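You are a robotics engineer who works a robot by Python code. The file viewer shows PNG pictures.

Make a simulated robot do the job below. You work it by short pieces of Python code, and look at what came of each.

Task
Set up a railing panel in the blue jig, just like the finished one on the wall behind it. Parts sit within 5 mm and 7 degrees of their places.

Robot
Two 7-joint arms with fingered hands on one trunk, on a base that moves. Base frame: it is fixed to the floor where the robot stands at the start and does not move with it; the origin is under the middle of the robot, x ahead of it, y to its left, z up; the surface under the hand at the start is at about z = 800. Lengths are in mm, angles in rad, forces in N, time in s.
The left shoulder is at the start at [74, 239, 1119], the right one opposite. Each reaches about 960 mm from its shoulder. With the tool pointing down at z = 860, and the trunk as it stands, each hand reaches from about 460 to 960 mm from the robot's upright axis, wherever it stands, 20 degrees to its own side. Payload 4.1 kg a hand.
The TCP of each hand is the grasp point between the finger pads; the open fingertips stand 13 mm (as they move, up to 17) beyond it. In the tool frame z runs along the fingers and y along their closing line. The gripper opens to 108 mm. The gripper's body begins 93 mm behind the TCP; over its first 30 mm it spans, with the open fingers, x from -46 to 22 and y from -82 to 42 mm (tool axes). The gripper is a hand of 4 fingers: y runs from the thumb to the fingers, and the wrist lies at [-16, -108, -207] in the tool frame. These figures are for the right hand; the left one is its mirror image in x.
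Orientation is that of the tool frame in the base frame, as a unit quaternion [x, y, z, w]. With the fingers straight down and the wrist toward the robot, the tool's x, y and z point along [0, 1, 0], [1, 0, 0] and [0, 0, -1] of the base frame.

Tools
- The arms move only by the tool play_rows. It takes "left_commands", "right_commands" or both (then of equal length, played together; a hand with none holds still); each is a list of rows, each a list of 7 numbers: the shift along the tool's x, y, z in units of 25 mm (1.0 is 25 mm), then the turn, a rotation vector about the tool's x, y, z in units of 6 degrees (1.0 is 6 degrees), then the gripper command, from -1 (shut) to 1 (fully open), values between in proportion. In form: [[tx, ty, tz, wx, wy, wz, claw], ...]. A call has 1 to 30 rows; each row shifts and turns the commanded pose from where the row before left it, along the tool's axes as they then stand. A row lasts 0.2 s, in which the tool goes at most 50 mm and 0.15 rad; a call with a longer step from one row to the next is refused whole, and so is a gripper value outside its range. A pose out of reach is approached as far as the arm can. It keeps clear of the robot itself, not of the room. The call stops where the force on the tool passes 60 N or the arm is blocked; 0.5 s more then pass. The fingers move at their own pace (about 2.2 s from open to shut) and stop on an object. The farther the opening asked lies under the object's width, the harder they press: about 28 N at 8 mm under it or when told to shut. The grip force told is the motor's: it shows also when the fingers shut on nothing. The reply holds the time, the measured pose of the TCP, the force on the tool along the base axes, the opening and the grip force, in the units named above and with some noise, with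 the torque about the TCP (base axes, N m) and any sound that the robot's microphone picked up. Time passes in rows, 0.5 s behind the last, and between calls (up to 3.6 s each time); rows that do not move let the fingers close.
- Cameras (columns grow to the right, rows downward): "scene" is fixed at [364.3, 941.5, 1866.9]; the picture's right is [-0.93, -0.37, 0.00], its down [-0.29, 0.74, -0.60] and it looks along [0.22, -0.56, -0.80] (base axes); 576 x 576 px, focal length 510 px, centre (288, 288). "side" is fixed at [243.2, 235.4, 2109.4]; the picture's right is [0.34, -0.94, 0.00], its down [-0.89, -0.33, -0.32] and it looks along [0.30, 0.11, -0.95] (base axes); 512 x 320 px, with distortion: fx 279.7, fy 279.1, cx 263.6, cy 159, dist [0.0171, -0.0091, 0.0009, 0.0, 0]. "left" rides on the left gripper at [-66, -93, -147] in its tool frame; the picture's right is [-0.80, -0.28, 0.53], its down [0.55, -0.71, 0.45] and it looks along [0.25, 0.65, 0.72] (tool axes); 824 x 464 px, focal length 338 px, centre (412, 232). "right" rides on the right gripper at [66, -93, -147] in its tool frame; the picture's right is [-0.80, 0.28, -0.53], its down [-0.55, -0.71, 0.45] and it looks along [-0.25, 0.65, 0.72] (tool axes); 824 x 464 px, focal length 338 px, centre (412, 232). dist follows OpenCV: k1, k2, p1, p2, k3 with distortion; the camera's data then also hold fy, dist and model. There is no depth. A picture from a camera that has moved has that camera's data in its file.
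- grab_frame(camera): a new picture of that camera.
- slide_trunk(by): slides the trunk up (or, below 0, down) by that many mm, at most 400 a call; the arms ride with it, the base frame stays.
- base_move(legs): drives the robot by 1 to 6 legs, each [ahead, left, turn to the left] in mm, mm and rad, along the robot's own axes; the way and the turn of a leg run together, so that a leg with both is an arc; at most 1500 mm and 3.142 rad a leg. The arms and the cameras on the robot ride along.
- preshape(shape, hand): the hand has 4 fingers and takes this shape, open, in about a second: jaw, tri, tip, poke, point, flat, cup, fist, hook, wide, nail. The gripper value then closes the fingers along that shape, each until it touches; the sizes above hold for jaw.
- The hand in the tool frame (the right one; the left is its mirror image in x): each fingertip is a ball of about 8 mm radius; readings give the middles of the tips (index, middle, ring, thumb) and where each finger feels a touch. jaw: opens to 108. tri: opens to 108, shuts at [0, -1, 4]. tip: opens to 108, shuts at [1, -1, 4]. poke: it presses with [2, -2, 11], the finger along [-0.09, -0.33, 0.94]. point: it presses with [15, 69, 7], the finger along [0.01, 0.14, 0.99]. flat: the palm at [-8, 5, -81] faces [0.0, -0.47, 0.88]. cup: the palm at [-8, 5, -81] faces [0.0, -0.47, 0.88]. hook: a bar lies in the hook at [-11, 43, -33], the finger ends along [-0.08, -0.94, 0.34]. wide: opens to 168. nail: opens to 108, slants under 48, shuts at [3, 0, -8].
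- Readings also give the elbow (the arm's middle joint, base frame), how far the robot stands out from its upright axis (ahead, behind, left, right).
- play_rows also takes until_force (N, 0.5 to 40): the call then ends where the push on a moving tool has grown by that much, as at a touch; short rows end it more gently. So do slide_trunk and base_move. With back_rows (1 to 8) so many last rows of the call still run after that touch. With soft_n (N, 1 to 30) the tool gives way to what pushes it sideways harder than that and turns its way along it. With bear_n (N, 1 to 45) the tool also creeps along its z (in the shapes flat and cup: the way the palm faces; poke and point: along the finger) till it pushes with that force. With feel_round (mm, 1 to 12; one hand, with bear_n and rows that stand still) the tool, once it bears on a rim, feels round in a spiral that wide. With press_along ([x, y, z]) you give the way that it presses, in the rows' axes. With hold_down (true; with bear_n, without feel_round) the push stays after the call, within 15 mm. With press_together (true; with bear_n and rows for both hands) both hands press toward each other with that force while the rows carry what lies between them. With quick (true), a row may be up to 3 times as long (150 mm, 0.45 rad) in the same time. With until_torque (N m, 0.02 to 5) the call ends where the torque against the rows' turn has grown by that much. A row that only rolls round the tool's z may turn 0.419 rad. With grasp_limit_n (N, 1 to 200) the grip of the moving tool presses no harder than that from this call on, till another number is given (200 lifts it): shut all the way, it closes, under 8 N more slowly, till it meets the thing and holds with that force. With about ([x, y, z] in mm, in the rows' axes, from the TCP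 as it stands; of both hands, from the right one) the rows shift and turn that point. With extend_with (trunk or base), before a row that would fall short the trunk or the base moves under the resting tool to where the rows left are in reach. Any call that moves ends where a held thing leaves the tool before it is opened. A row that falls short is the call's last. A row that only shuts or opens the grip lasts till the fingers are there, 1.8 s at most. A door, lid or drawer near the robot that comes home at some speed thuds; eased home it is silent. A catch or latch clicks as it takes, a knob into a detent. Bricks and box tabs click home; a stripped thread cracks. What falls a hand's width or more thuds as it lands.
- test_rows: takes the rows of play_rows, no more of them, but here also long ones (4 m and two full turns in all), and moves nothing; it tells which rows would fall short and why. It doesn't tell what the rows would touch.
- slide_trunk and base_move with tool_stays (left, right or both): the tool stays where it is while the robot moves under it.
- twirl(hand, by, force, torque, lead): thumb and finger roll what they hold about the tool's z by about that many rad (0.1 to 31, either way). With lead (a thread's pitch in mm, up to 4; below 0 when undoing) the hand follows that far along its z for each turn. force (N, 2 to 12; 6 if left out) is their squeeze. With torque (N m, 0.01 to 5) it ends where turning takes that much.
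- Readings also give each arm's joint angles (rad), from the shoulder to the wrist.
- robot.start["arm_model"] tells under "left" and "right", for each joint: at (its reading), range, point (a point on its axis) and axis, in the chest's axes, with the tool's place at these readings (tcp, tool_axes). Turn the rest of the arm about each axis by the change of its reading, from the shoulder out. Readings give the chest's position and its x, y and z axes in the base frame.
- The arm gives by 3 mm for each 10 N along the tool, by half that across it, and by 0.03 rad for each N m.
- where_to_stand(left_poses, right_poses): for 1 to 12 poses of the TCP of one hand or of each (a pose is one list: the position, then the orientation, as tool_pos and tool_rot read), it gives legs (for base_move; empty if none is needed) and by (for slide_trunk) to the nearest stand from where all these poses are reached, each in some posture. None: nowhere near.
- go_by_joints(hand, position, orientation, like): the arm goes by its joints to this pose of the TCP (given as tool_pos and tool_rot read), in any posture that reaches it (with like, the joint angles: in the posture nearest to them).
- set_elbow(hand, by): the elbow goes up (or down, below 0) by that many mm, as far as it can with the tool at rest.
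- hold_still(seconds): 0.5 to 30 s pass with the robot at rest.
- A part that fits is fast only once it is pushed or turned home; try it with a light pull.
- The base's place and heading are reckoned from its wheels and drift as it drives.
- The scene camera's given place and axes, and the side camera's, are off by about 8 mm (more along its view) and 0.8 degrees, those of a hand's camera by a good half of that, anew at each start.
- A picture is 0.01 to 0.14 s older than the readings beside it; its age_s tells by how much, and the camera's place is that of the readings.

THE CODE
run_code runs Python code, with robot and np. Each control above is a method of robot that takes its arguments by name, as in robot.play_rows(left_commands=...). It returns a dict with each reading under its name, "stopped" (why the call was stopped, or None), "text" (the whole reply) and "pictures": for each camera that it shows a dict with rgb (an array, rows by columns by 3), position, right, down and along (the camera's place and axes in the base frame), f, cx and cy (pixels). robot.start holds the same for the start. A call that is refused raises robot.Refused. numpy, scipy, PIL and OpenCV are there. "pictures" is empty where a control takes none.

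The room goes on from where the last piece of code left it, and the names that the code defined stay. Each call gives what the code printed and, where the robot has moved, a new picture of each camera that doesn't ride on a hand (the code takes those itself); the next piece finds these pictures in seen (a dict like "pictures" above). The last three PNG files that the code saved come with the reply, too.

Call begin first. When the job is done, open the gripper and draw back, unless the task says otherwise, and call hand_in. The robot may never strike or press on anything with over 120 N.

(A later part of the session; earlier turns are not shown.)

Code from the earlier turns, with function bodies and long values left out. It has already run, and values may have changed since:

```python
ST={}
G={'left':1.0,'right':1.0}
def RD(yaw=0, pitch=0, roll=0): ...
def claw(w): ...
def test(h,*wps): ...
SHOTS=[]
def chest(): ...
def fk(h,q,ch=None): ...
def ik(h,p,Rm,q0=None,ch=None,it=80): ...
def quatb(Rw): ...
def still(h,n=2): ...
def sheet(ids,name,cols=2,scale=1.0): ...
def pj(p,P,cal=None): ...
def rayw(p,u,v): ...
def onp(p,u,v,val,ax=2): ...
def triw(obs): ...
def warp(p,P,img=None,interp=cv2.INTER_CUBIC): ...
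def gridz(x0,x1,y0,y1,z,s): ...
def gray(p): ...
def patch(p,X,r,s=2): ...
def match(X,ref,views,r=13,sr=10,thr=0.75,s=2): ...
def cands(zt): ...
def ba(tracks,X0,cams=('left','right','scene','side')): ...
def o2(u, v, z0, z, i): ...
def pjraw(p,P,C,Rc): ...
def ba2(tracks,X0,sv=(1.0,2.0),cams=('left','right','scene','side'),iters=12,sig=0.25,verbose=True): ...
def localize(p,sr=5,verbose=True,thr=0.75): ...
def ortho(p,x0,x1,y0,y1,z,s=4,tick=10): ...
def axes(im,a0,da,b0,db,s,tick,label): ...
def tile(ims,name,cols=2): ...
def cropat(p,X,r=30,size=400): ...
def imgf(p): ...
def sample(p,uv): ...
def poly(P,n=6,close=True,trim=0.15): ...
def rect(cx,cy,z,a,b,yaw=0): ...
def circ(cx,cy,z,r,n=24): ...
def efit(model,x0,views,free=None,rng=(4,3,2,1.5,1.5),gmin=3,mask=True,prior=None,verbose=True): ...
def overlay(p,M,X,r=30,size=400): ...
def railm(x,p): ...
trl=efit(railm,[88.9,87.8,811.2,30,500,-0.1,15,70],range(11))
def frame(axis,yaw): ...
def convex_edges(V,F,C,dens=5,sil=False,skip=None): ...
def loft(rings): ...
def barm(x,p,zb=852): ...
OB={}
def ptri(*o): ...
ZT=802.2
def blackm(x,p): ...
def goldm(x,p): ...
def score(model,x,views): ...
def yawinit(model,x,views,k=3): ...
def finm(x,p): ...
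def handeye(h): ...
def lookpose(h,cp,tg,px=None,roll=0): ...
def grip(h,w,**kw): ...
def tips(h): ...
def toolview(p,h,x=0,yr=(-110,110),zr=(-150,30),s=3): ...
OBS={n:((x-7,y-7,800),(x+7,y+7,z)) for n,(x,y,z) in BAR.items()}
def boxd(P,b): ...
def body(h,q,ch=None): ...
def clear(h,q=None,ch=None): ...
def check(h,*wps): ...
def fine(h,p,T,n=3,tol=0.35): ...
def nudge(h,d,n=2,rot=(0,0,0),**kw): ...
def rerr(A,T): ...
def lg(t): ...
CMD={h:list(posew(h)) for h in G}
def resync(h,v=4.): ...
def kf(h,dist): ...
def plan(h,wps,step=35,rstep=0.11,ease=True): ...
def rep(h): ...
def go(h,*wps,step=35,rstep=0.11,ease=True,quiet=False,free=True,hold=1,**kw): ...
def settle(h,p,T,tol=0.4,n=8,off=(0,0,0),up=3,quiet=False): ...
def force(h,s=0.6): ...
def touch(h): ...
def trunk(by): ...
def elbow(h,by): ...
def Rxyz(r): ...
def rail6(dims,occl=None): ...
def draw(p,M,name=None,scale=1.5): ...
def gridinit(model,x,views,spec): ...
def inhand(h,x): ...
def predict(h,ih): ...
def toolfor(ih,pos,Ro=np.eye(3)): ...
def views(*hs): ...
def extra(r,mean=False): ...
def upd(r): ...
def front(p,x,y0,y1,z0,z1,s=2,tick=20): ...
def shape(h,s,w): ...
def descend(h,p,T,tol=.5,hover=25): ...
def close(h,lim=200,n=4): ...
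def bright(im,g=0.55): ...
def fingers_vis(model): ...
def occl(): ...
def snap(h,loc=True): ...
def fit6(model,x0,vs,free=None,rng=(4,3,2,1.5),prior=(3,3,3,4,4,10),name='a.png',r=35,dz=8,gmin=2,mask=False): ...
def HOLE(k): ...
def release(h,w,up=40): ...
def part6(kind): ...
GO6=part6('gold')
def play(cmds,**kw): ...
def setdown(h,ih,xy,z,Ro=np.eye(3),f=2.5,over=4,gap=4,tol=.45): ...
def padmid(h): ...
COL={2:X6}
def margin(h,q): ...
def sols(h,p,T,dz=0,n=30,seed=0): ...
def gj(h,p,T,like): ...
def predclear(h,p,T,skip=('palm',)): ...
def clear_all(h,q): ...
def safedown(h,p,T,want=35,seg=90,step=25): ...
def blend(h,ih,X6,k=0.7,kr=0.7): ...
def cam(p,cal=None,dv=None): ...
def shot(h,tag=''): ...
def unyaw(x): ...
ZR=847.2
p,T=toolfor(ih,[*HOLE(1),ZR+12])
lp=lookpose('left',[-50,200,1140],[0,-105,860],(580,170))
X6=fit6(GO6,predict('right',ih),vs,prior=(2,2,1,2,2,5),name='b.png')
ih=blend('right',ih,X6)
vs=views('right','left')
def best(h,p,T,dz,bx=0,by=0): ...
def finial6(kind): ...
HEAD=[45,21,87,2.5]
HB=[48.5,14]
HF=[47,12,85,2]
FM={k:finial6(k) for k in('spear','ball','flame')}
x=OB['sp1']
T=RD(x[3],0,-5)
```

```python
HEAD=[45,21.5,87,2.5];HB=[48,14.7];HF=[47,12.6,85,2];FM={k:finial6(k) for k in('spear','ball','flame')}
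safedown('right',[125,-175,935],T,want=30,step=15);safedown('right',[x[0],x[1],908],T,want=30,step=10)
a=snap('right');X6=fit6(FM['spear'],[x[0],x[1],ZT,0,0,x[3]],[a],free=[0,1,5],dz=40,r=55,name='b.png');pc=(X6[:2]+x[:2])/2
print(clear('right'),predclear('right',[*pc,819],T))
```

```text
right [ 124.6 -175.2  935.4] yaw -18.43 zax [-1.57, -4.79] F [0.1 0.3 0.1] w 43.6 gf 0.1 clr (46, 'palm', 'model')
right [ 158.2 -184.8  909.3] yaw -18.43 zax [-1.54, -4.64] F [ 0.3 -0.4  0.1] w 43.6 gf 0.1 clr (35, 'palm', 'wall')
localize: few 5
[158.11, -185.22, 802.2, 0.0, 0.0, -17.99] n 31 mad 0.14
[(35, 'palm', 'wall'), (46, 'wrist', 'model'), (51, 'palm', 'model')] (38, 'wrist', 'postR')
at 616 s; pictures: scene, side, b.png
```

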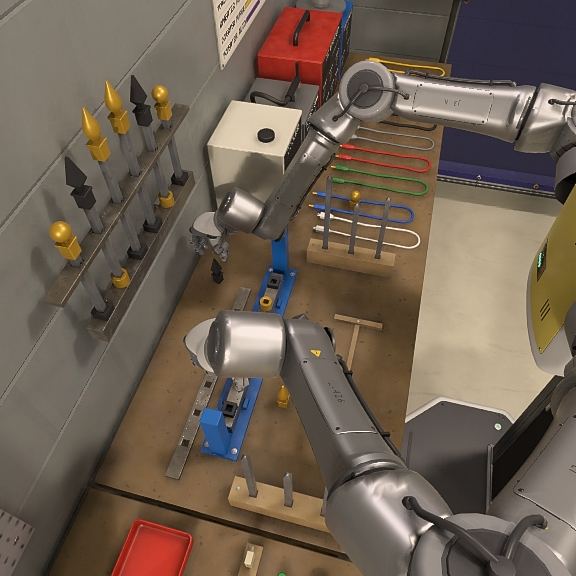

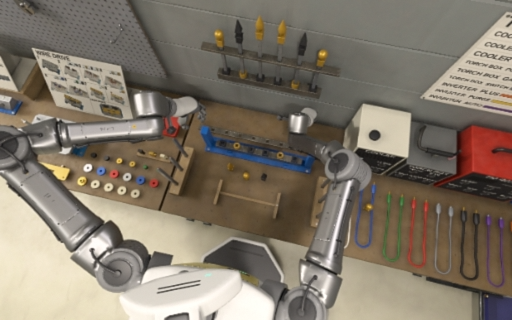

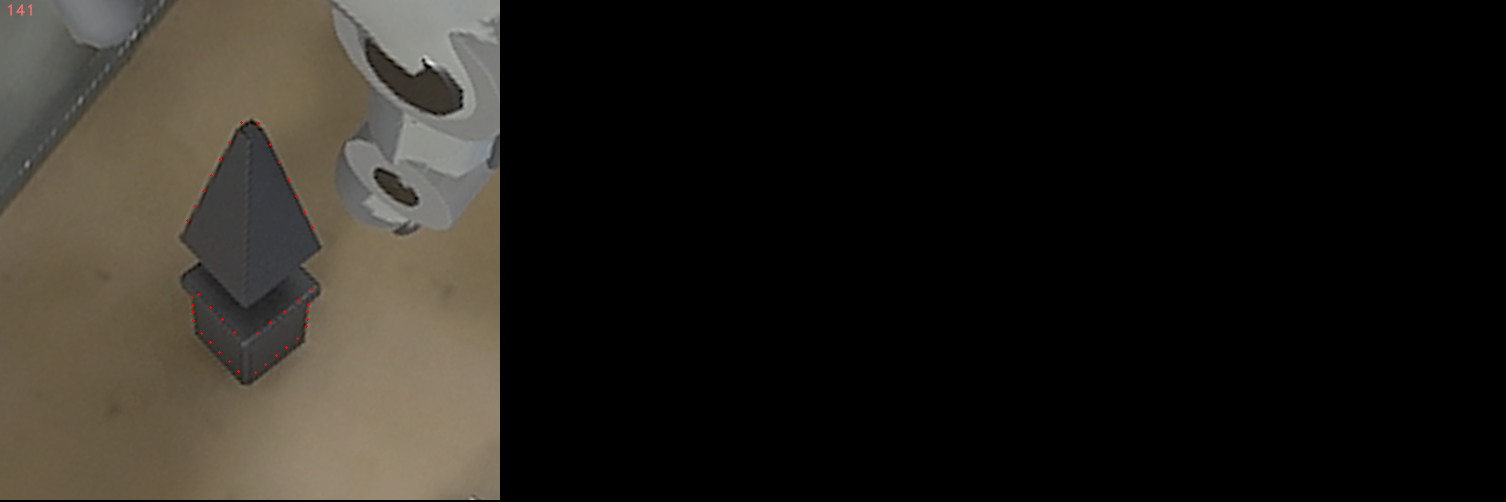

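```python
go('right',([*pc,850],T),step=8,until_force=3);print(clear('right'))
descend('right',[pc[0]+.1,pc[1]+.3,817.5],T,hover=20);print(clear('right'))
a=snap('right',False);a['dv']=np.array([0,0,1,0,0,0.]);X0=fit6(FM['spear'],X6,[a],free=[0,1,5],dz=40,r=55,name='b.png')
close('right',15);a=snap('right',False);a['dv']=np.array([0,0,1,0,0,0.]);X6=fit6(FM['spear'],X0,[a],prior=(2,2,.3,4,4,4),dz=40,r=55,name=None);ih=inhand('right',X6)
go('right',(CMD['right'][0]+[0,0,20],None),step=6);force('right',2)
a=snap('right',False);a['dv']=np.array([0,0,1,0,0,0.]);X6=fit6(FM['spear'],predict('right',ih),[a],prior=(2,2,.5,4,4,4),dz=40,r=55);print(predict('right',ih),ST['right_touch'])
```

```text
right [ 157.9 -185.2  848.4] yaw -18.43 zax [-1.54, -4.64] F [ 0.4  0.1 -0.6] w 43.6 gf 0.0 clr (35, 'palm', 'wall')
[(35, 'palm', 'wall'), (42, 'wrist', 'postR'), (49, 'fore', 'Rtall')]
settle n 4 e [0.46, -0.17, -0.7] right [ 158.3 -184.7  816.8] yaw -18.50 zax [-1.63, -4.69] F [ 0.1 -0.9  0. ] w 43.6 gf 0.1 clr (30, 'fore', 'Rtall')
[(30, 'fore', 'Rtall'), (32, 'palm', 'wall'), (35, 'wrist', 'postR')]
[157.88, -183.69, 802.2, 0.0, 0.0, -20.48] n 28 mad 0.31
right [ 158.3 -184.8  816.6] yaw -18.50 zax [-1.63, -4.69] F [-0.1  0.2  0.6] w 16.2 gf 14.8 clr (30, 'fore', 'Rtall')
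  tips [[9.1, 13.4, 4.6], [-8.5, 15.0, 4.1], [-26.7, -4.7, -70.5], [0.0, -16.5, 3.1]] touch [[8.1, 9.2, 4.6], [-9.3, 9.1, 3.5], None, [-0.2, -11.2, 2.5]]
[155.8, -183.24, 802.22, 3.59, 2.86, -18.57] n 16 mad 0.10
right [ 157.2 -183.7  837. ] yaw -18.50 zax [-1.63, -4.69] F [-0.4 -1.2 -0.8] w 15.6 gf 15.1 clr (33, 'palm', 'wall')
[155.4, -181.6, 822.6, 3.39, 4.39, -17.81] n 17 mad 0.06
[ 154.7 -182.1  822.5    3.6    2.9  -18.6] [[9.2, 8.9, 3.6], [-8.0, 9.6, 3.8], None, [0.8, -12.2, 3.8]]
at 635 s; pictures: scene, side, b.png, a.png
```

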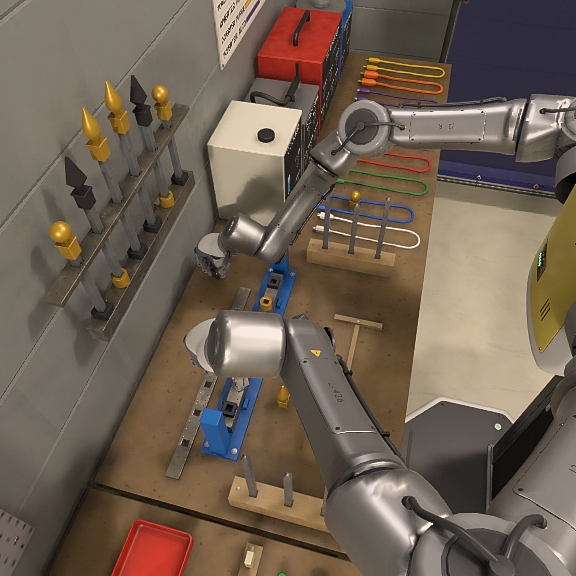

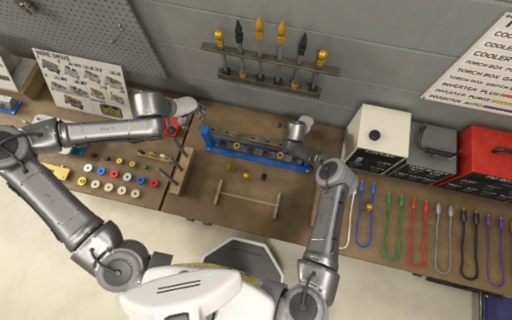

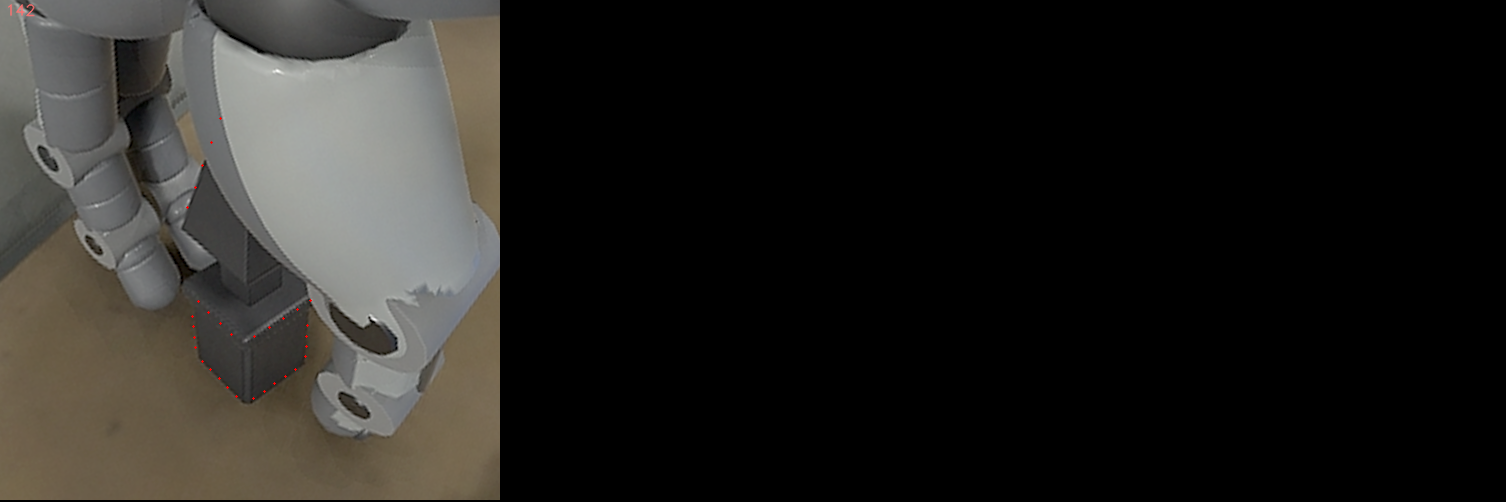

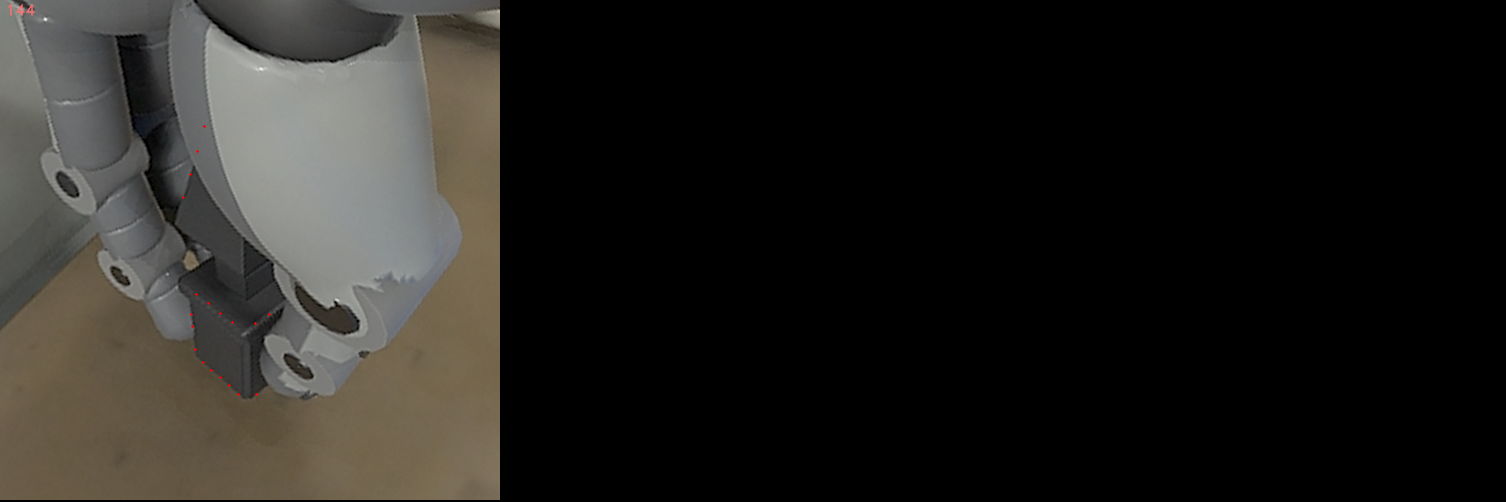

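```python
ih=inhand('right',np.r_[predict('right',ih)[:3],1,1.5,-18.5])
go('right',([150,-178,920],None),([90,-130,970],None),step=15)
p,T=toolfor(ih,[-110,-125,ZT+10]);safedown('right',[-60,-110,970],T);trunk(40);safedown('right',p+[0,0,80],T);safedown('right',p,T)
lp=lookpose('left',[-150,170,1080],[-110,-125,840],(580,170))
if check('left',([-60,150,1120],lp[1]),lp)>35: go('left',([-60,150,1120],lp[1]),lp)
vs=views('right','left');X6=fit6(FM['spear'],predict('right',ih),vs,prior=(2,2,1,4,4,4),dz=40,r=55);print(predict('right',ih))
```

```text
right [  89.9 -130.5  970.5] yaw -18.59 zax [-1.67, -4.85] F [ 0.1 -0.  -1.3] w 15.7 gf 15.4 clr (52, 'palm', 'model')
right [ -60.  -108.7  970.7] yaw -0.07 zax [1.6, -5.61] F [0.1 0.5 0.1] w 15.2 gf 14.5 clr (119, 'palm', 'postR')
trunk [-867.0, 73.0] None
right [-108.6 -125.5  904.6] yaw 0.26 zax [1.61, -5.77] F [-0.2 -0.5 -0.4] w 15.4 gf 15.3 clr (97, 'fore', 'Rmid')
right [-106.2 -124.8  826.6] yaw 0.26 zax [1.61, -5.77] F [-0.3  0.3  0. ] w 16.1 gf 14.7 clr (43, 'fore', 'Rmid')
look yaw,pitch [-65.9  14.4] tcp [-37.8  81.  965.4]
check left [(58, 'fore', 'Lmid'), (64, 'wrist', 'Lmid'), (121, 'palm', 'Lmid'), (147, 'cam', 'Ltall')] ikerr 0.0 q [1.06, 0.99, -1.59, 1.87, 1.0, -0.19, 0.23] elb [-280.3  468.9 1291.4]
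   every row is in reach
left [-39.6  79.5 967.7] yaw -66.19 zax [5.73, -12.94] F [ 0.4 -0.1 -0.1] w 42.6 gf 0.0 clr (63, 'fore', 'Lmid')
loc 145 right 9 med 0.20 dv [ 0.3 -0.4  0.9  0.1 -1.1  0.4]
loc 146 left 15 med 0.35 dv [ 0.9 -1.1  0.2  0.4  0.2 -0.2]
[-109.18, -124.04, 813.57, 1.19, 0.39, -0.04] n 40 mad 0.24
[-108.7 -124.5  812.2    0.    -0.1    0.3]
at 652 s; pictures: scene, side, a.png
```

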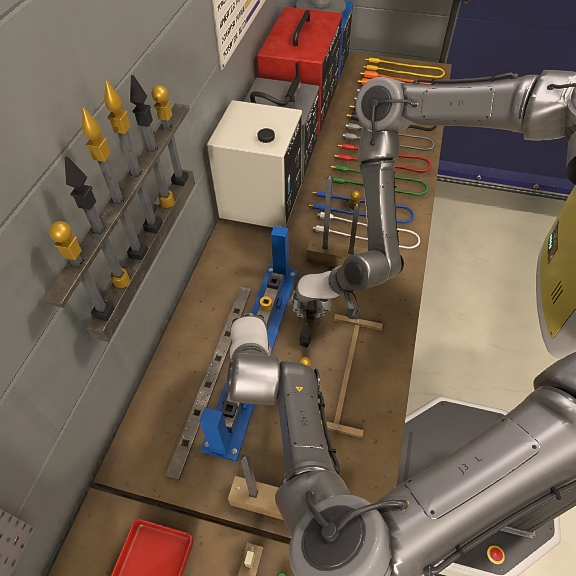

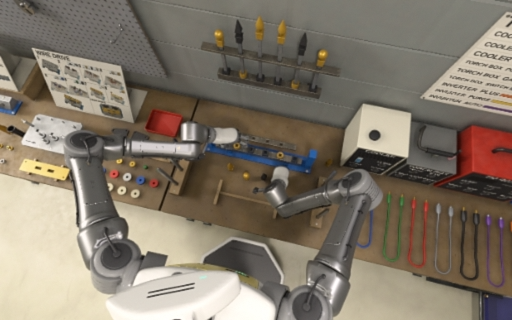

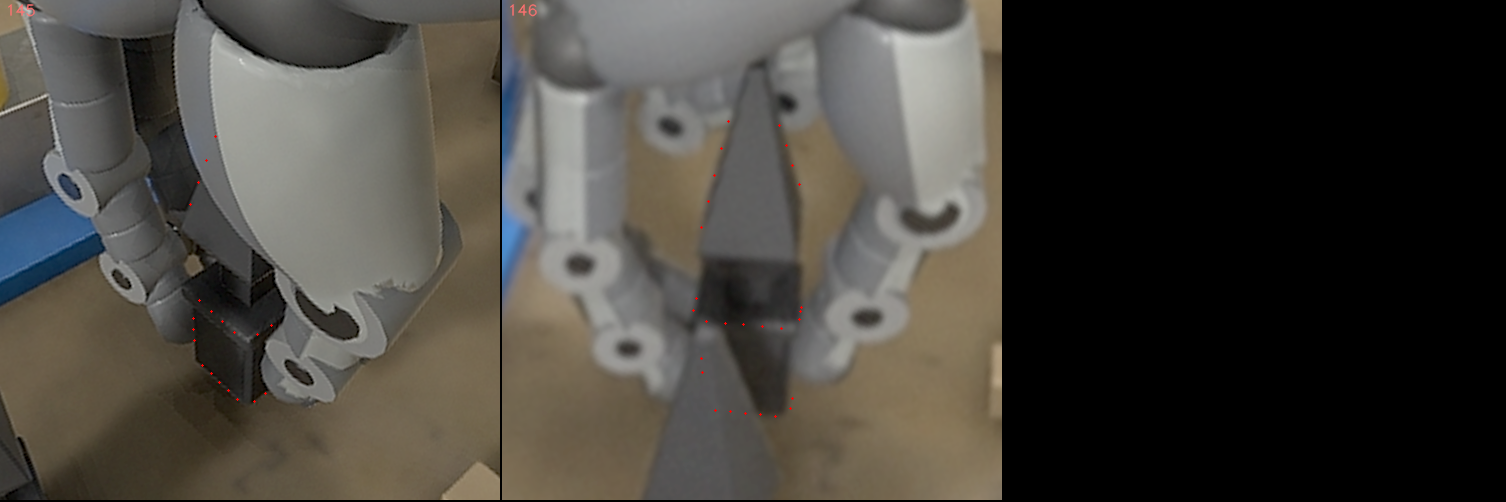

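```python
ih=blend('right',ih,X6);p,T=toolfor(ih,[-110,-125,ZT-3])
go('right',(p+[0,0,7],T),step=3,quiet=True);r=go('right',(p,T),step=1,ease=False,until_force=3.5);print(predict('right',ih))
release('right',44,100)
vs=views('right','left');OB['sp1']=fit6(FM['spear'],[-110,-125,ZT,0,0,0],vs,free=[0,1,5],dz=40,r=55,name=None)
go('right',([-60,-120,1080],RD(25,-10)))
go('left',([20,130,1000],RD(-20,-10)));v=views('left')
go('right',([30,-100,1020],RD(55,0)));v+=views('right')
go('left',([40,200,1050],RD(-10,-20)));v+=views('left')
trl=efit(railm,trl,v+[SHOTS[i] for i in(87,88,89,139)],mask=True)
tile([cropat(SHOTS[i],[77,-165,808],30,500) for i in(86-2,88,97,99,103,137)],'a.png',3)
```

```text
>> stopped in row 7 (right hand): the force on the tool changed by as much as was asked; the commanded pose now lies on the row's line, as far along as the tool got
right [-104.9 -126.5  817. ] yaw 0.26 zax [1.7, -5.69] F [-0.4 -0.1  0.8] w 15.0 gf 14.7 clr (35, 'fore', 'Rmid')
[-107.6 -125.6  803.5    0.    -0.1    0.1]
loc 147 right 15 med 0.11 dv [ 0.7 -0.1  0.2  0.5 -0.2  1.1]
loc 148 left 12 med 0.30 dv [ 0.9 -1.   0.4  0.5 -0.2 -0.3]
[-107.08, -127.09, 802.2, 0.0, 0.0, 2.95] n 70 mad 0.51
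right [ -63.5 -120.2 1079.3] yaw 25.06 zax [-8.87, -4.29] F [-0.7 -0.7 -0.3] w 42.4 gf 0.0 clr (153, 'palm', 'Rtall')
left [ 19.6 130.9 999.6] yaw -20.08 zax [-9.18, 3.61] F [ 1.5 -0.2  0.7] w 42.6 gf 0.0 clr (95, 'palm', 'model')
loc 149 left 22 med 0.22 dv [-0.8 -0.1 -0.2 -0.7  0.7 -0.7]
right [  28.5 -102.6 1019.6] yaw 55.07 zax [-0.13, 0.3] F [0.3 0.2 0.3] w 42.4 gf 0.0 clr (96, 'palm', 'model')
loc 150 right 33 med 0.19 dv [ 0.5 -0.4  0.8  1.  -0.2  2.9]
left [  38.2  199.9 1050.8] yaw -10.05 zax [-19.06, 3.14] F [-1.3  0.1 -0.1] w 42.6 gf 0.1 clr (58, 'palm', 'model')
loc 151 left 26 med 0.25 dv [-1.8  0.3  0.  -1.5  0.8 -0.9]
[76.8, 77.92, 811.55, 29.55, 499.36, 0.02, 14.44, 69.76] n 745 mad 0.19
at 670 s; pictures: scene, side, a.png
```

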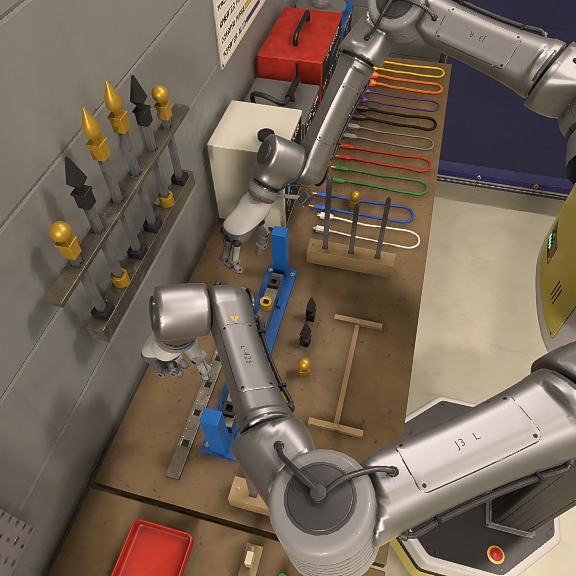

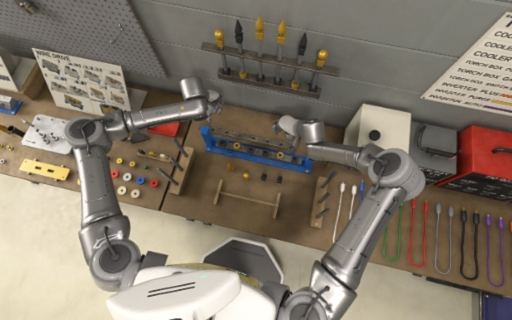

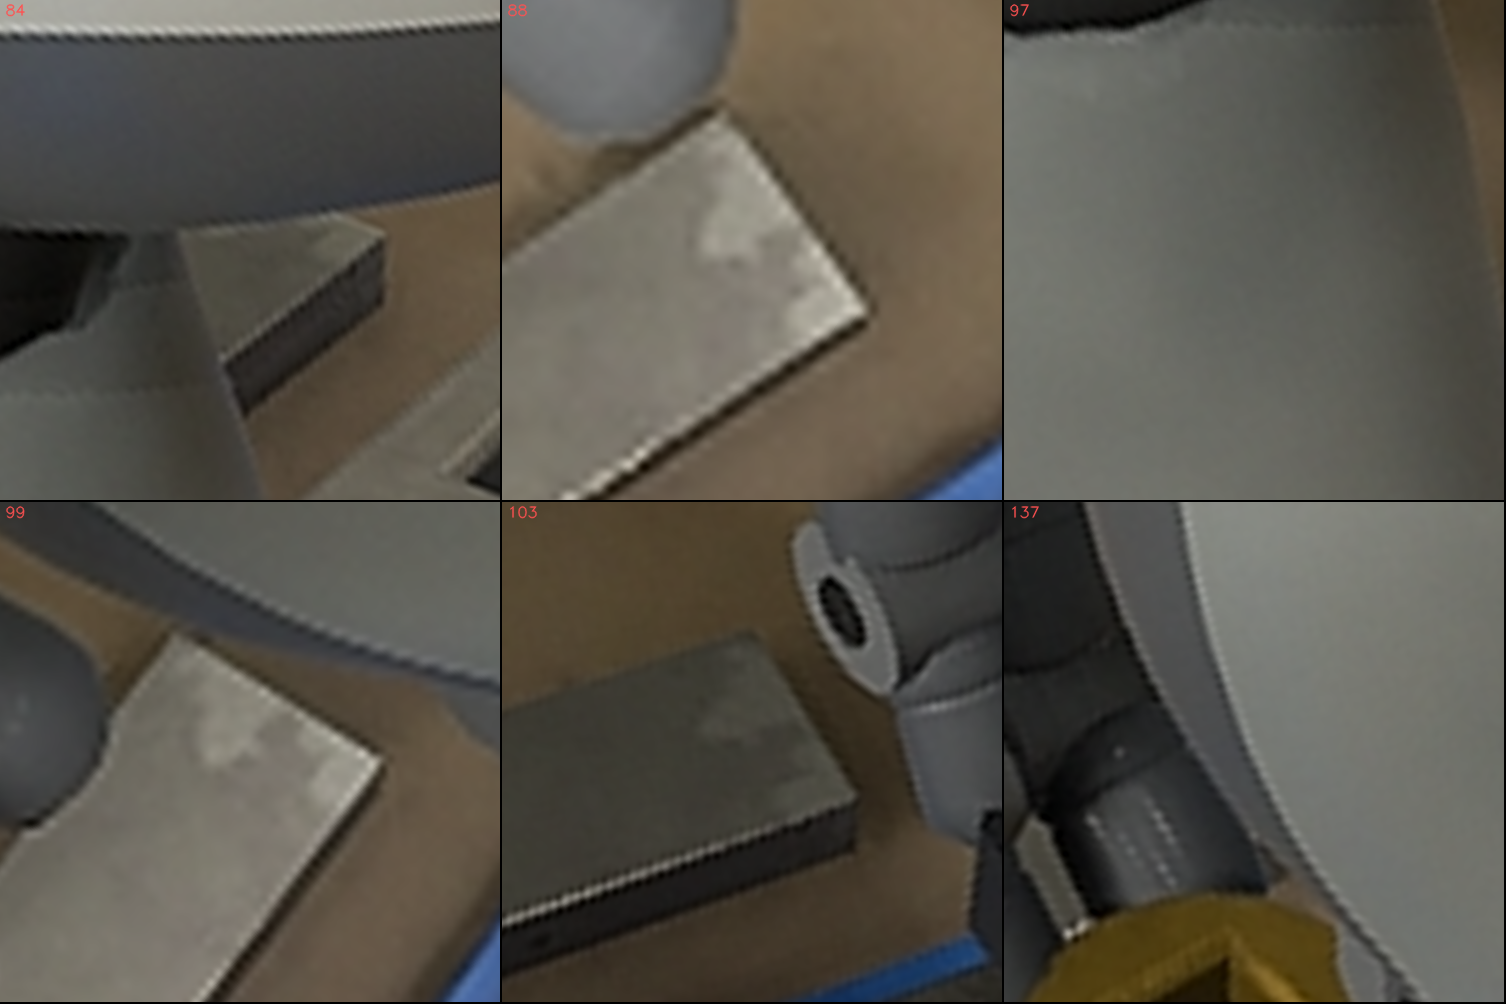

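```python
go('right',([-20,-190,1080],RD(50,0)))
shape('left','jaw',38);trunk(-25)
T=RD(0,1.0,2.5);print(np.array(ST['left_fingertips'])@T.T)
pg=np.array([77.5,75.6,0])
if check('left',(pg+[0,0,950],T),(pg+[0,0,814],T))>30:
    safedown('left',pg+[0,0,950],T);safedown('left',pg+[0,0,845],T);settle('left',pg+[0,0,835],T,tol=.6)
    lp=lookpose('right',[60,-200,1080],[77,75,820],(244,170));check('right',lp)
    a=snap('left');draw(a,railm(trl,a),'a.png')
```

```text
right [ -20.8 -190.6 1080.6] yaw 49.95 zax [-0.16, 0.2] F [-0.5  0.2 -0.4] w 42.4 gf 0.0 clr (88, 'palm', 'Rtall')
trunk [-842.0, 98.0] None
[[ 27.   -8.9  -3.7]
 [ 26.2  10.3  -3.2]
 [ 27.4  26.1   1.9]
 [-27.2   1.5  -2.9]]
check left [(-22, 'upper', 'Ltall'), (-20, 'fore', 'Ltall'), (55, 'palm', 'model'), (96, 'palm', 'postL')] ikerr 0.0 q [0.92, 0.48, -1.46, 1.27, 0.35, -0.94, 1.46] elb [-249.8  317.  1139.2]
   every row is in reach
at 676 s; pictures: scene, side
```

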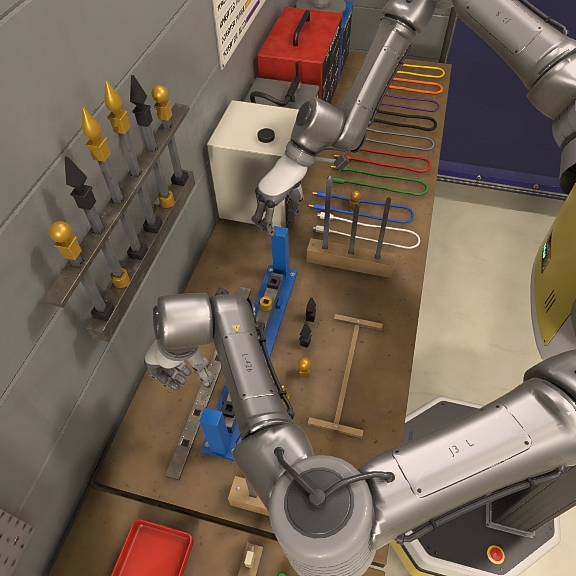

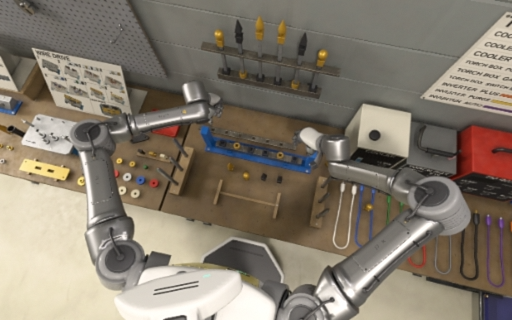

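```python
T=RD(0,1.0,-3);print(np.array(ST['left_fingertips'])@T.T)
go('left',([55,90,1000],T));elbow('left',120);print(ST['left_joint angles'])
safedown('left',pg+[0,0,930],T,want=40);safedown('left',pg+[0,0,845],T,want=40);settle('left',pg+[0,0,835],T,tol=.6);print(ST['left_joint angles'],clear('left'))
lp=lookpose('right',[30,-230,1090],[77,75,820],(244,170));check('right',lp)
a=snap('left');draw(a,railm(trl,a),'a.png')
```

```text
[[ 27.   -9.3  -2.8]
 [ 26.2   9.9  -4.2]
 [ 27.4  26.1  -0.6]
 [-27.2   1.3  -3. ]]
left [ 54.3  91.5 996.5] yaw -0.21 zax [1.03, -3.07] F [-0.2  0.5  0.3] w 38.3 gf 0.0 clr (73, 'fore', 'Ltall')
[1.454, 0.829, -1.873, 1.831, 0.611, -0.909, 1.847]
left [ 77.5  75.4 930.3] yaw 0.27 zax [0.64, -2.96] F [0.2 0.9 0. ] w 38.3 gf 0.0 clr (83, 'palm', 'model')
left [ 78.4  75.6 845.1] yaw 0.11 zax [1.07, -2.58] F [-0.2 -0.5 -0.5] w 38.3 gf 0.0 clr (60, 'fore', 'Lmid')
settle n 2 e [-0.03, 0.17, -0.4] left [ 77.5  75.8 834.6] yaw -0.29 zax [1.1, -3.15] F [-0.1 -0.1  0.1] w 38.3 gf 0.1 clr (51, 'fore', 'Lmid')
[1.18, 0.588, -1.866, 1.396, 0.419, -0.749, 1.873] [(51, 'fore', 'Lmid'), (51, 'fore', 'Ltall'), (68, 'upper', 'Ltall')]
look yaw,pitch [64.4 12.8] tcp [ 139.6 -148.9  962.2]
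check right [(14, 'wrist', 'model'), (18, 'palm', 'model'), (80, 'wrist', 'Rtall'), (81, 'cam', 'Rtall')] ikerr 0.0 q [1.45, 0.64, -2.26, 1.02, 0.6, 0.55, 1.11] elb [-187.3 -377.6 1321.9]
   every row is in reach
loc 152 left 6 med 0.23 dv [-0.2 -0.9  1.5 -0.  -0.7 -0.5]
at 685 s; pictures: scene, side, a.png
```

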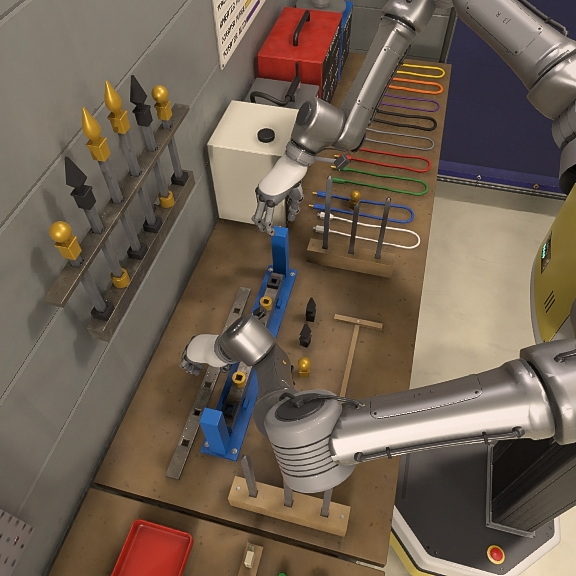

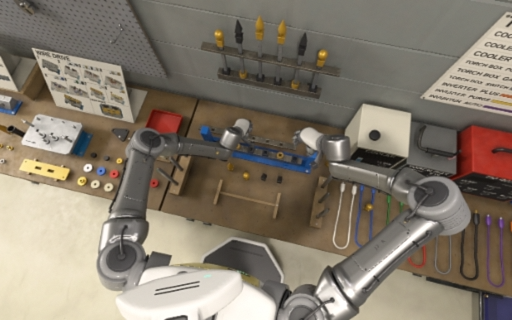

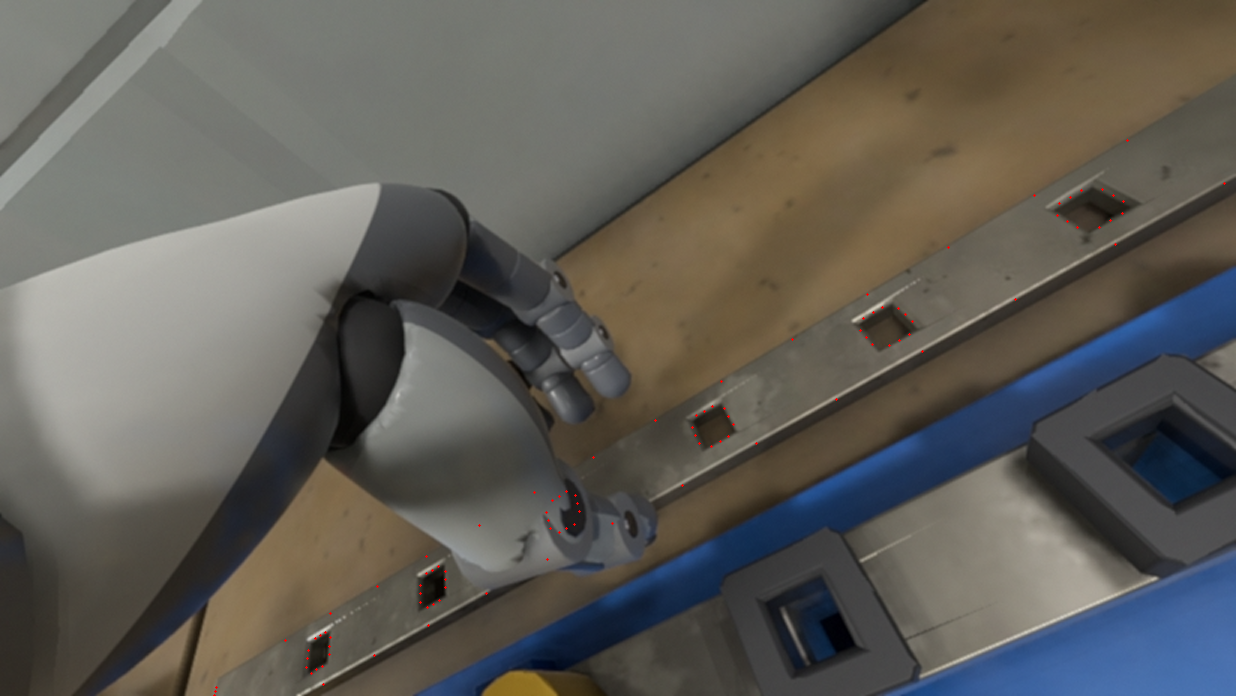

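```python
go('right',([0,-170,1120],RD(50,0)))
go('left',(pg+[0,0,822],T),step=3,ease=False,until_force=3)
r=go('left',(pg+[0,0,808],T),step=1,ease=False,until_force=4);print(force('left'),ST.get('left_touch'),tips('left'))
F0=force('left')[0]
close('left',200);print(force('left'),tips('left'))
TR6=rail6((29.6,499.3,14.3))
vs=views('left','right');X6=efit(fingers_vis(TR6),[76.8,77.9,811.7,0,0,0],vs,prior=[3,3,1,1,3,2]);ih=inhand('left',X6)
go('left',(CMD['left'][0]+[0,0,14],None),step=2.5,free=False)
for i in range(2):
    print(force('left',2),ST.get('left_touch'));vs=views('left','right','scene');X6=efit(fingers_vis(TR6),predict('left',ih),vs,prior=[3,3,2,2,5,2],rng=(6,4,3,2,1.5));ih=inhand('left',X6)
draw(vs[0],TR6(X6,a),'a.png');draw(vs[1],TR6(X6,a),'b.png')
```

```text
right [  -0.1 -166.6 1120.1] yaw 49.84 zax [-0.09, -0.21] F [-0.  -0.4  0.2] w 42.4 gf 0.1 clr (127, 'palm', 'model')
left [ 79.   76.3 823.1] yaw -0.29 zax [1.02, -3.23] F [ 0.5  0.4 -0.1] w 38.3 gf 0.0 clr (46, 'fore', 'Ltall')
  >> stopped in row 13 (left hand): the force on the tool changed by as much as was asked; the commanded pose now lies on the row's line, as far along as the tool got
left [ 78.3  74.8 813.3] yaw 0.12 zax [0.94, -3.3] F [ 0.2 -0.1  0.3] w 38.3 gf 0.0 clr (39, 'fore', 'Ltall')
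(array([ 0.1, -0. ,  0.4]), array([ 0.,  0., -0.])) [None, None, None, [-2.4, -31.1, 13.6]] [[105.4  65.  810.6]
 [104.6  82.7 808.9]
 [105.8 100.4 812.6]
 [ 51.5  75.8 809.8]]
left [ 78.1  75.7 813.9] yaw 0.12 zax [0.95, -3.14] F [-0.5  0.5  1.3] w 22.4 gf 28.0 clr (39, 'fore', 'Ltall')
  tips [[-9.1, 18.8, 4.4], [9.4, 19.3, 3.7], [27.2, 19.2, 0.0], [0.6, -20.8, 2.7]] touch [[-8.2, 14.5, 3.9], [9.4, 13.7, 4.1], [26.4, 14.3, 1.9], [0.7, -16.9, 2.9]]
(array([-0.2,  1. ,  1. ]), array([ 0.,  0., -0.])) [[ 96.9  66.4 810.3]
 [ 97.4  84.9 810. ]
 [ 97.2 102.9 812.7]
 [ 57.3  76.1 810.8]]
localize: few 5
loc 154 right 29 med 0.17 dv [ 0.3  0.2  0.1 -0.2 -1.   1.9]
[76.65, 77.73, 812.1, -0.08, 1.03, -0.04] n 97 mad 0.19
  >> stopped in row 9 (left hand): the held thing left the tool; the commanded pose is now the measured one
left [ 78.3  74.  826.8] yaw 0.28 zax [0.87, -3.21] F [0.1 0.3 0.1] w 1.1 gf 0.0 clr (46, 'fore', 'Ltall')
Traceback (most recent call last):
  File "code78", line 9, in <module>
    go('left',(CMD['left'][0]+[0,0,14],None),step=2.5,free=False)
    ~~^^^^^^^^^^^^^^^^^^^^^^^^^^^^^^^^^^^^^^^^^^^^^^^^^^^^^^^^^^^
  File "code28", line 23, in go
    if (r['stopped'] or e>8) and not any(k in kw for k in('until_force','bear_n','soft_n')): raise RuntimeError('go stopped/short %s %.1f'%(r['stopped'],e))
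                                                                                             ^^^^^^^^^^^^^^^^^^^^^^^^^^^^^^^^^^^^^^^^^^^^^^^^^^^^^^^^^^^^^^^
RuntimeError: go stopped/short stopped in row 9 (left hand): the held thing left the tool; the commanded pose is now the measured one 0.9
at 698 s; pictures: scene, side
```

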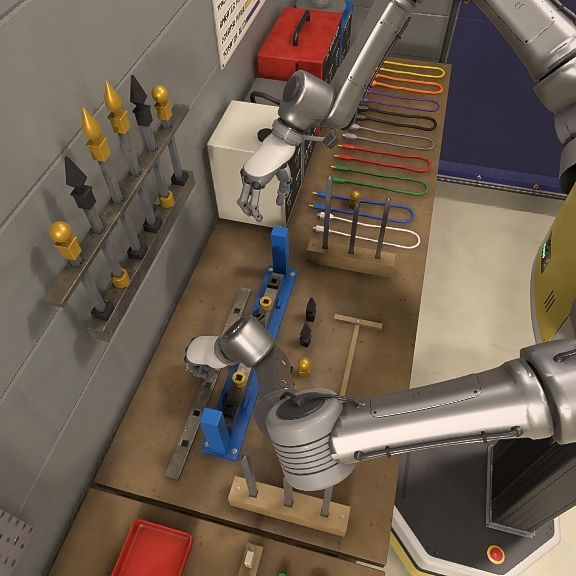

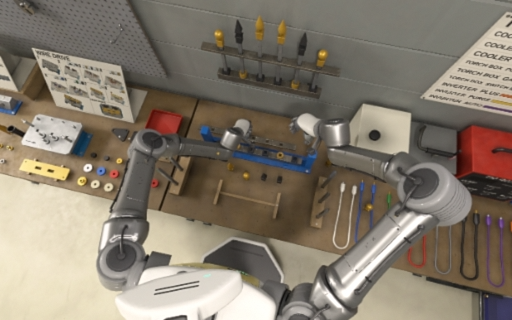

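```python
go('left',([70,75,900],RD(0)),step=15);grip('left',44)
vs=views('left','right','scene');X6=efit(fingers_vis(TR6),[76.8,77.9,811.7,0,0,0],vs,free=[0,1,5],rng=(8,6,4,3,2,1.5))
draw(vs[0],TR6(X6,a),'a.png');draw(vs[1],TR6(X6,a),'b.png')
```

```text
left [ 71.   78.  901.6] yaw 0.00 zax [0.41, 0.06] F [-1.1  0.2 -0.1] w 0.0 gf 28.6 clr (98, 'fore', 'Ltall')
loc 155 left 14 med 0.13 dv [-0.4  0.9  2.  -0.8 -0.6  0.8]
loc 156 right 33 med 0.14 dv [ 0.4  0.1 -0.   0.1 -0.8  1.7]
[76.38, 78.78, 811.7, 0.0, 0.0, -0.13] n 206 mad 0.20
at 701 s; pictures: scene, side, a.png, b.png
```

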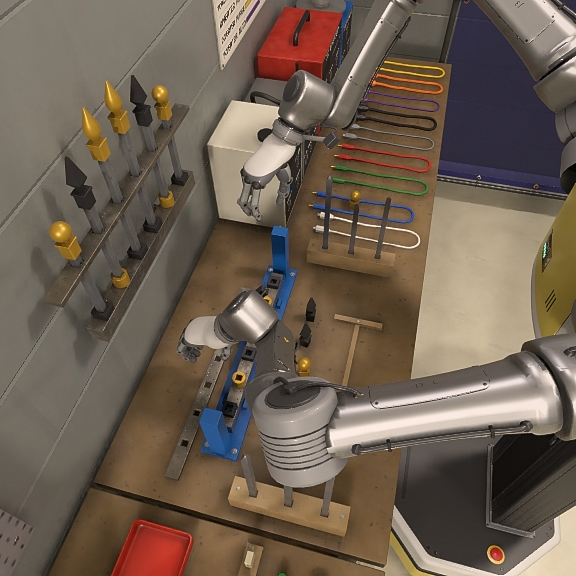

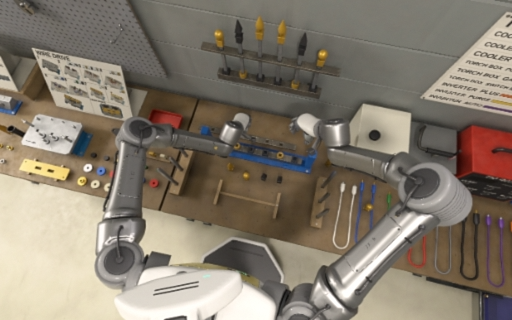

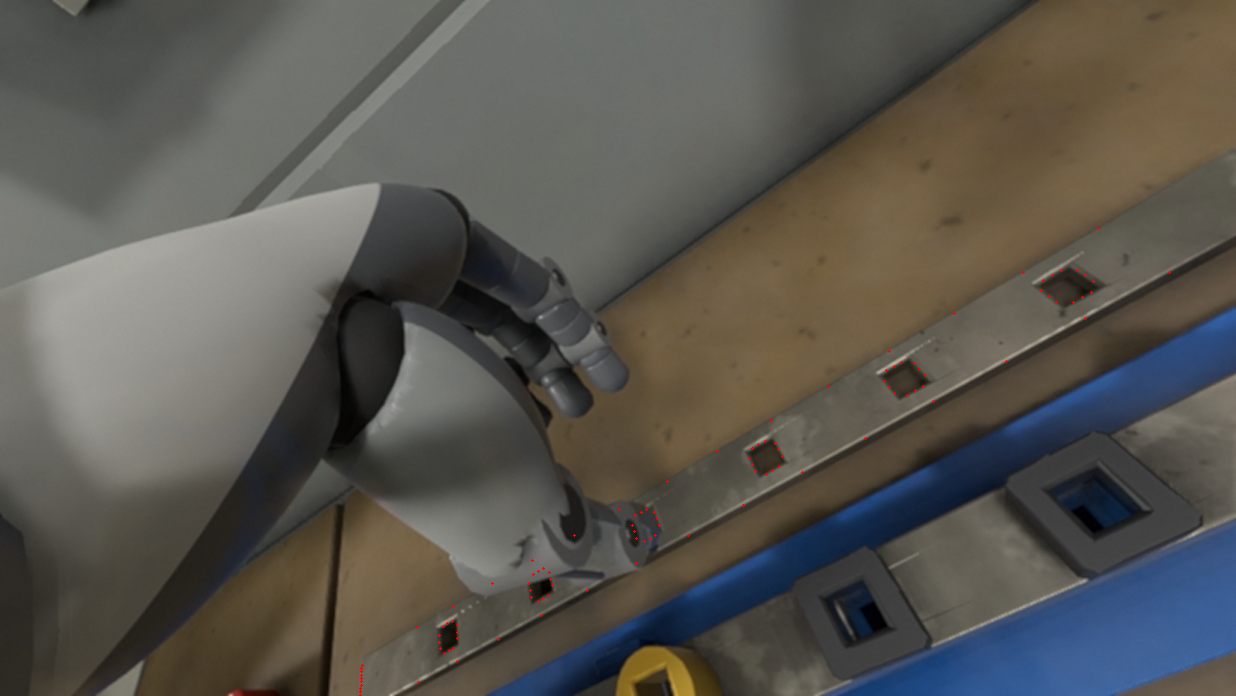

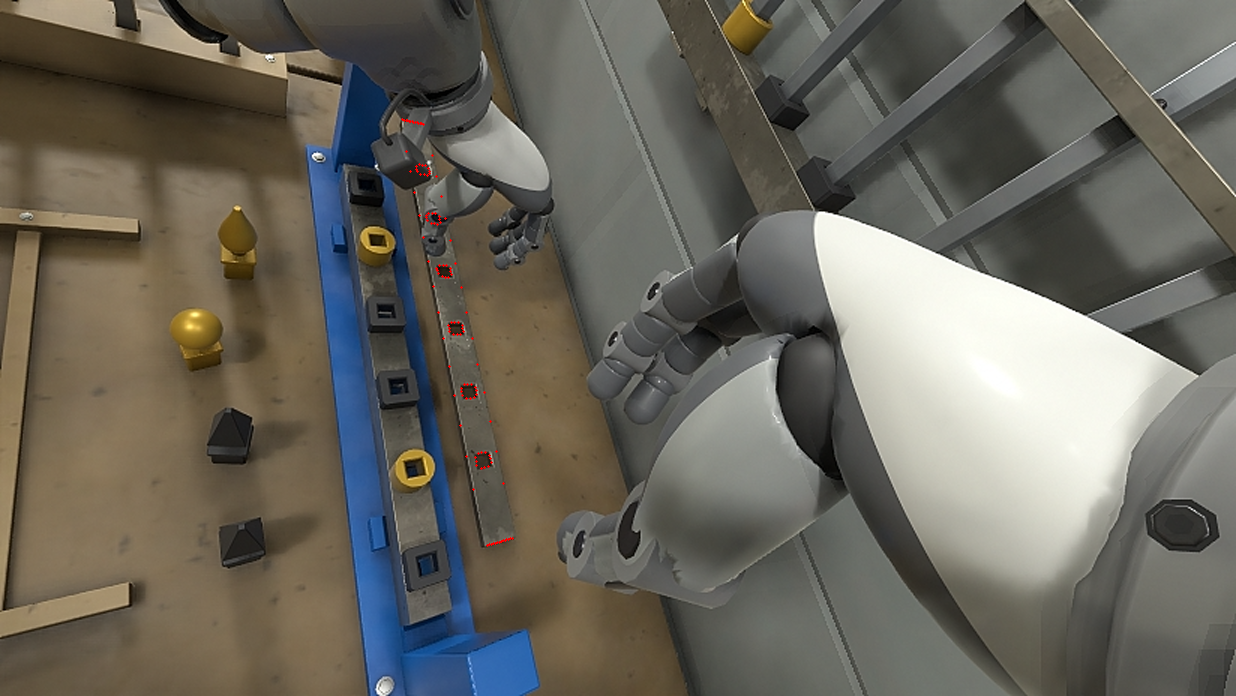

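```python
TRX=X6.copy()
go('left',([60,110,960],RD(0)))
shape('right','tri',38);T=RD(0,1.2,0);pr_=np.array([76.8,-135,0])
go('right',([40,-150,1020],T));print(ST['right_joint angles']);elbow('right',60);print(ST['right_joint angles'])
safedown('right',pr_+[0,0,930],T,want=35);safedown('right',pr_+[0,0,845],T,want=35);settle('right',pr_+[0,0,832],T,tol=.6);print(ST['right_joint angles'],clear('right'))
a=snap('right');draw(a,TR6(TRX,a),'a.png');print(predclear('right',pr_+[0,0,812],T))
```

```text
left [ 60.3 109.8 959.6] yaw 0.00 zax [-0.1, -0.24] F [ 0.6 -0.3 -0.3] w 42.7 gf 0.1 clr (82, 'palm', 'model')
right [  38.5 -150.6 1019.5] yaw 0.41 zax [1.14, 0.1] F [ 0.1  0.8 -0.3] w 38.3 gf 0.0 clr (73, 'cam', 'leftcam')
[1.618, 0.853, -2.042, 1.92, 0.634, -0.89, 1.936]
[1.831, 0.74, -2.368, 1.899, 0.555, -0.695, 2.232]
right [  77.2 -133.5  929.1] yaw -0.07 zax [1.22, 0.01] F [-0.1 -0.5  0.5] w 38.3 gf 0.1 clr (52, 'cam', 'leftcam')
right [  75.7 -135.9  845.1] yaw -0.07 zax [1.39, 0.16] F [0.4 0.7 0.9] w 38.3 gf 0.1 clr (25, 'wrist', 'postR')
settle n 8 e [-0.86, 0.47, 0.6] right [  75.9 -134.5  832.6] yaw -0.07 zax [1.53, -0.17] F [0.8 0.1 1.3] w 38.3 gf 0.1 clr (18, 'fore', 'Rtall')
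[1.335, 0.543, -2.149, 1.396, 0.424, -0.688, 2.105] [(18, 'fore', 'Rtall'), (22, 'wrist', 'postR'), (40, 'palm', 'postR')]
loc 158 right 7 med 0.09 dv [-0.7 -0.2  2.1  1.1 -0.7  0.2]
(7, 'fore', 'Rtall')
at 717 s; pictures: scene, side, a.png
```

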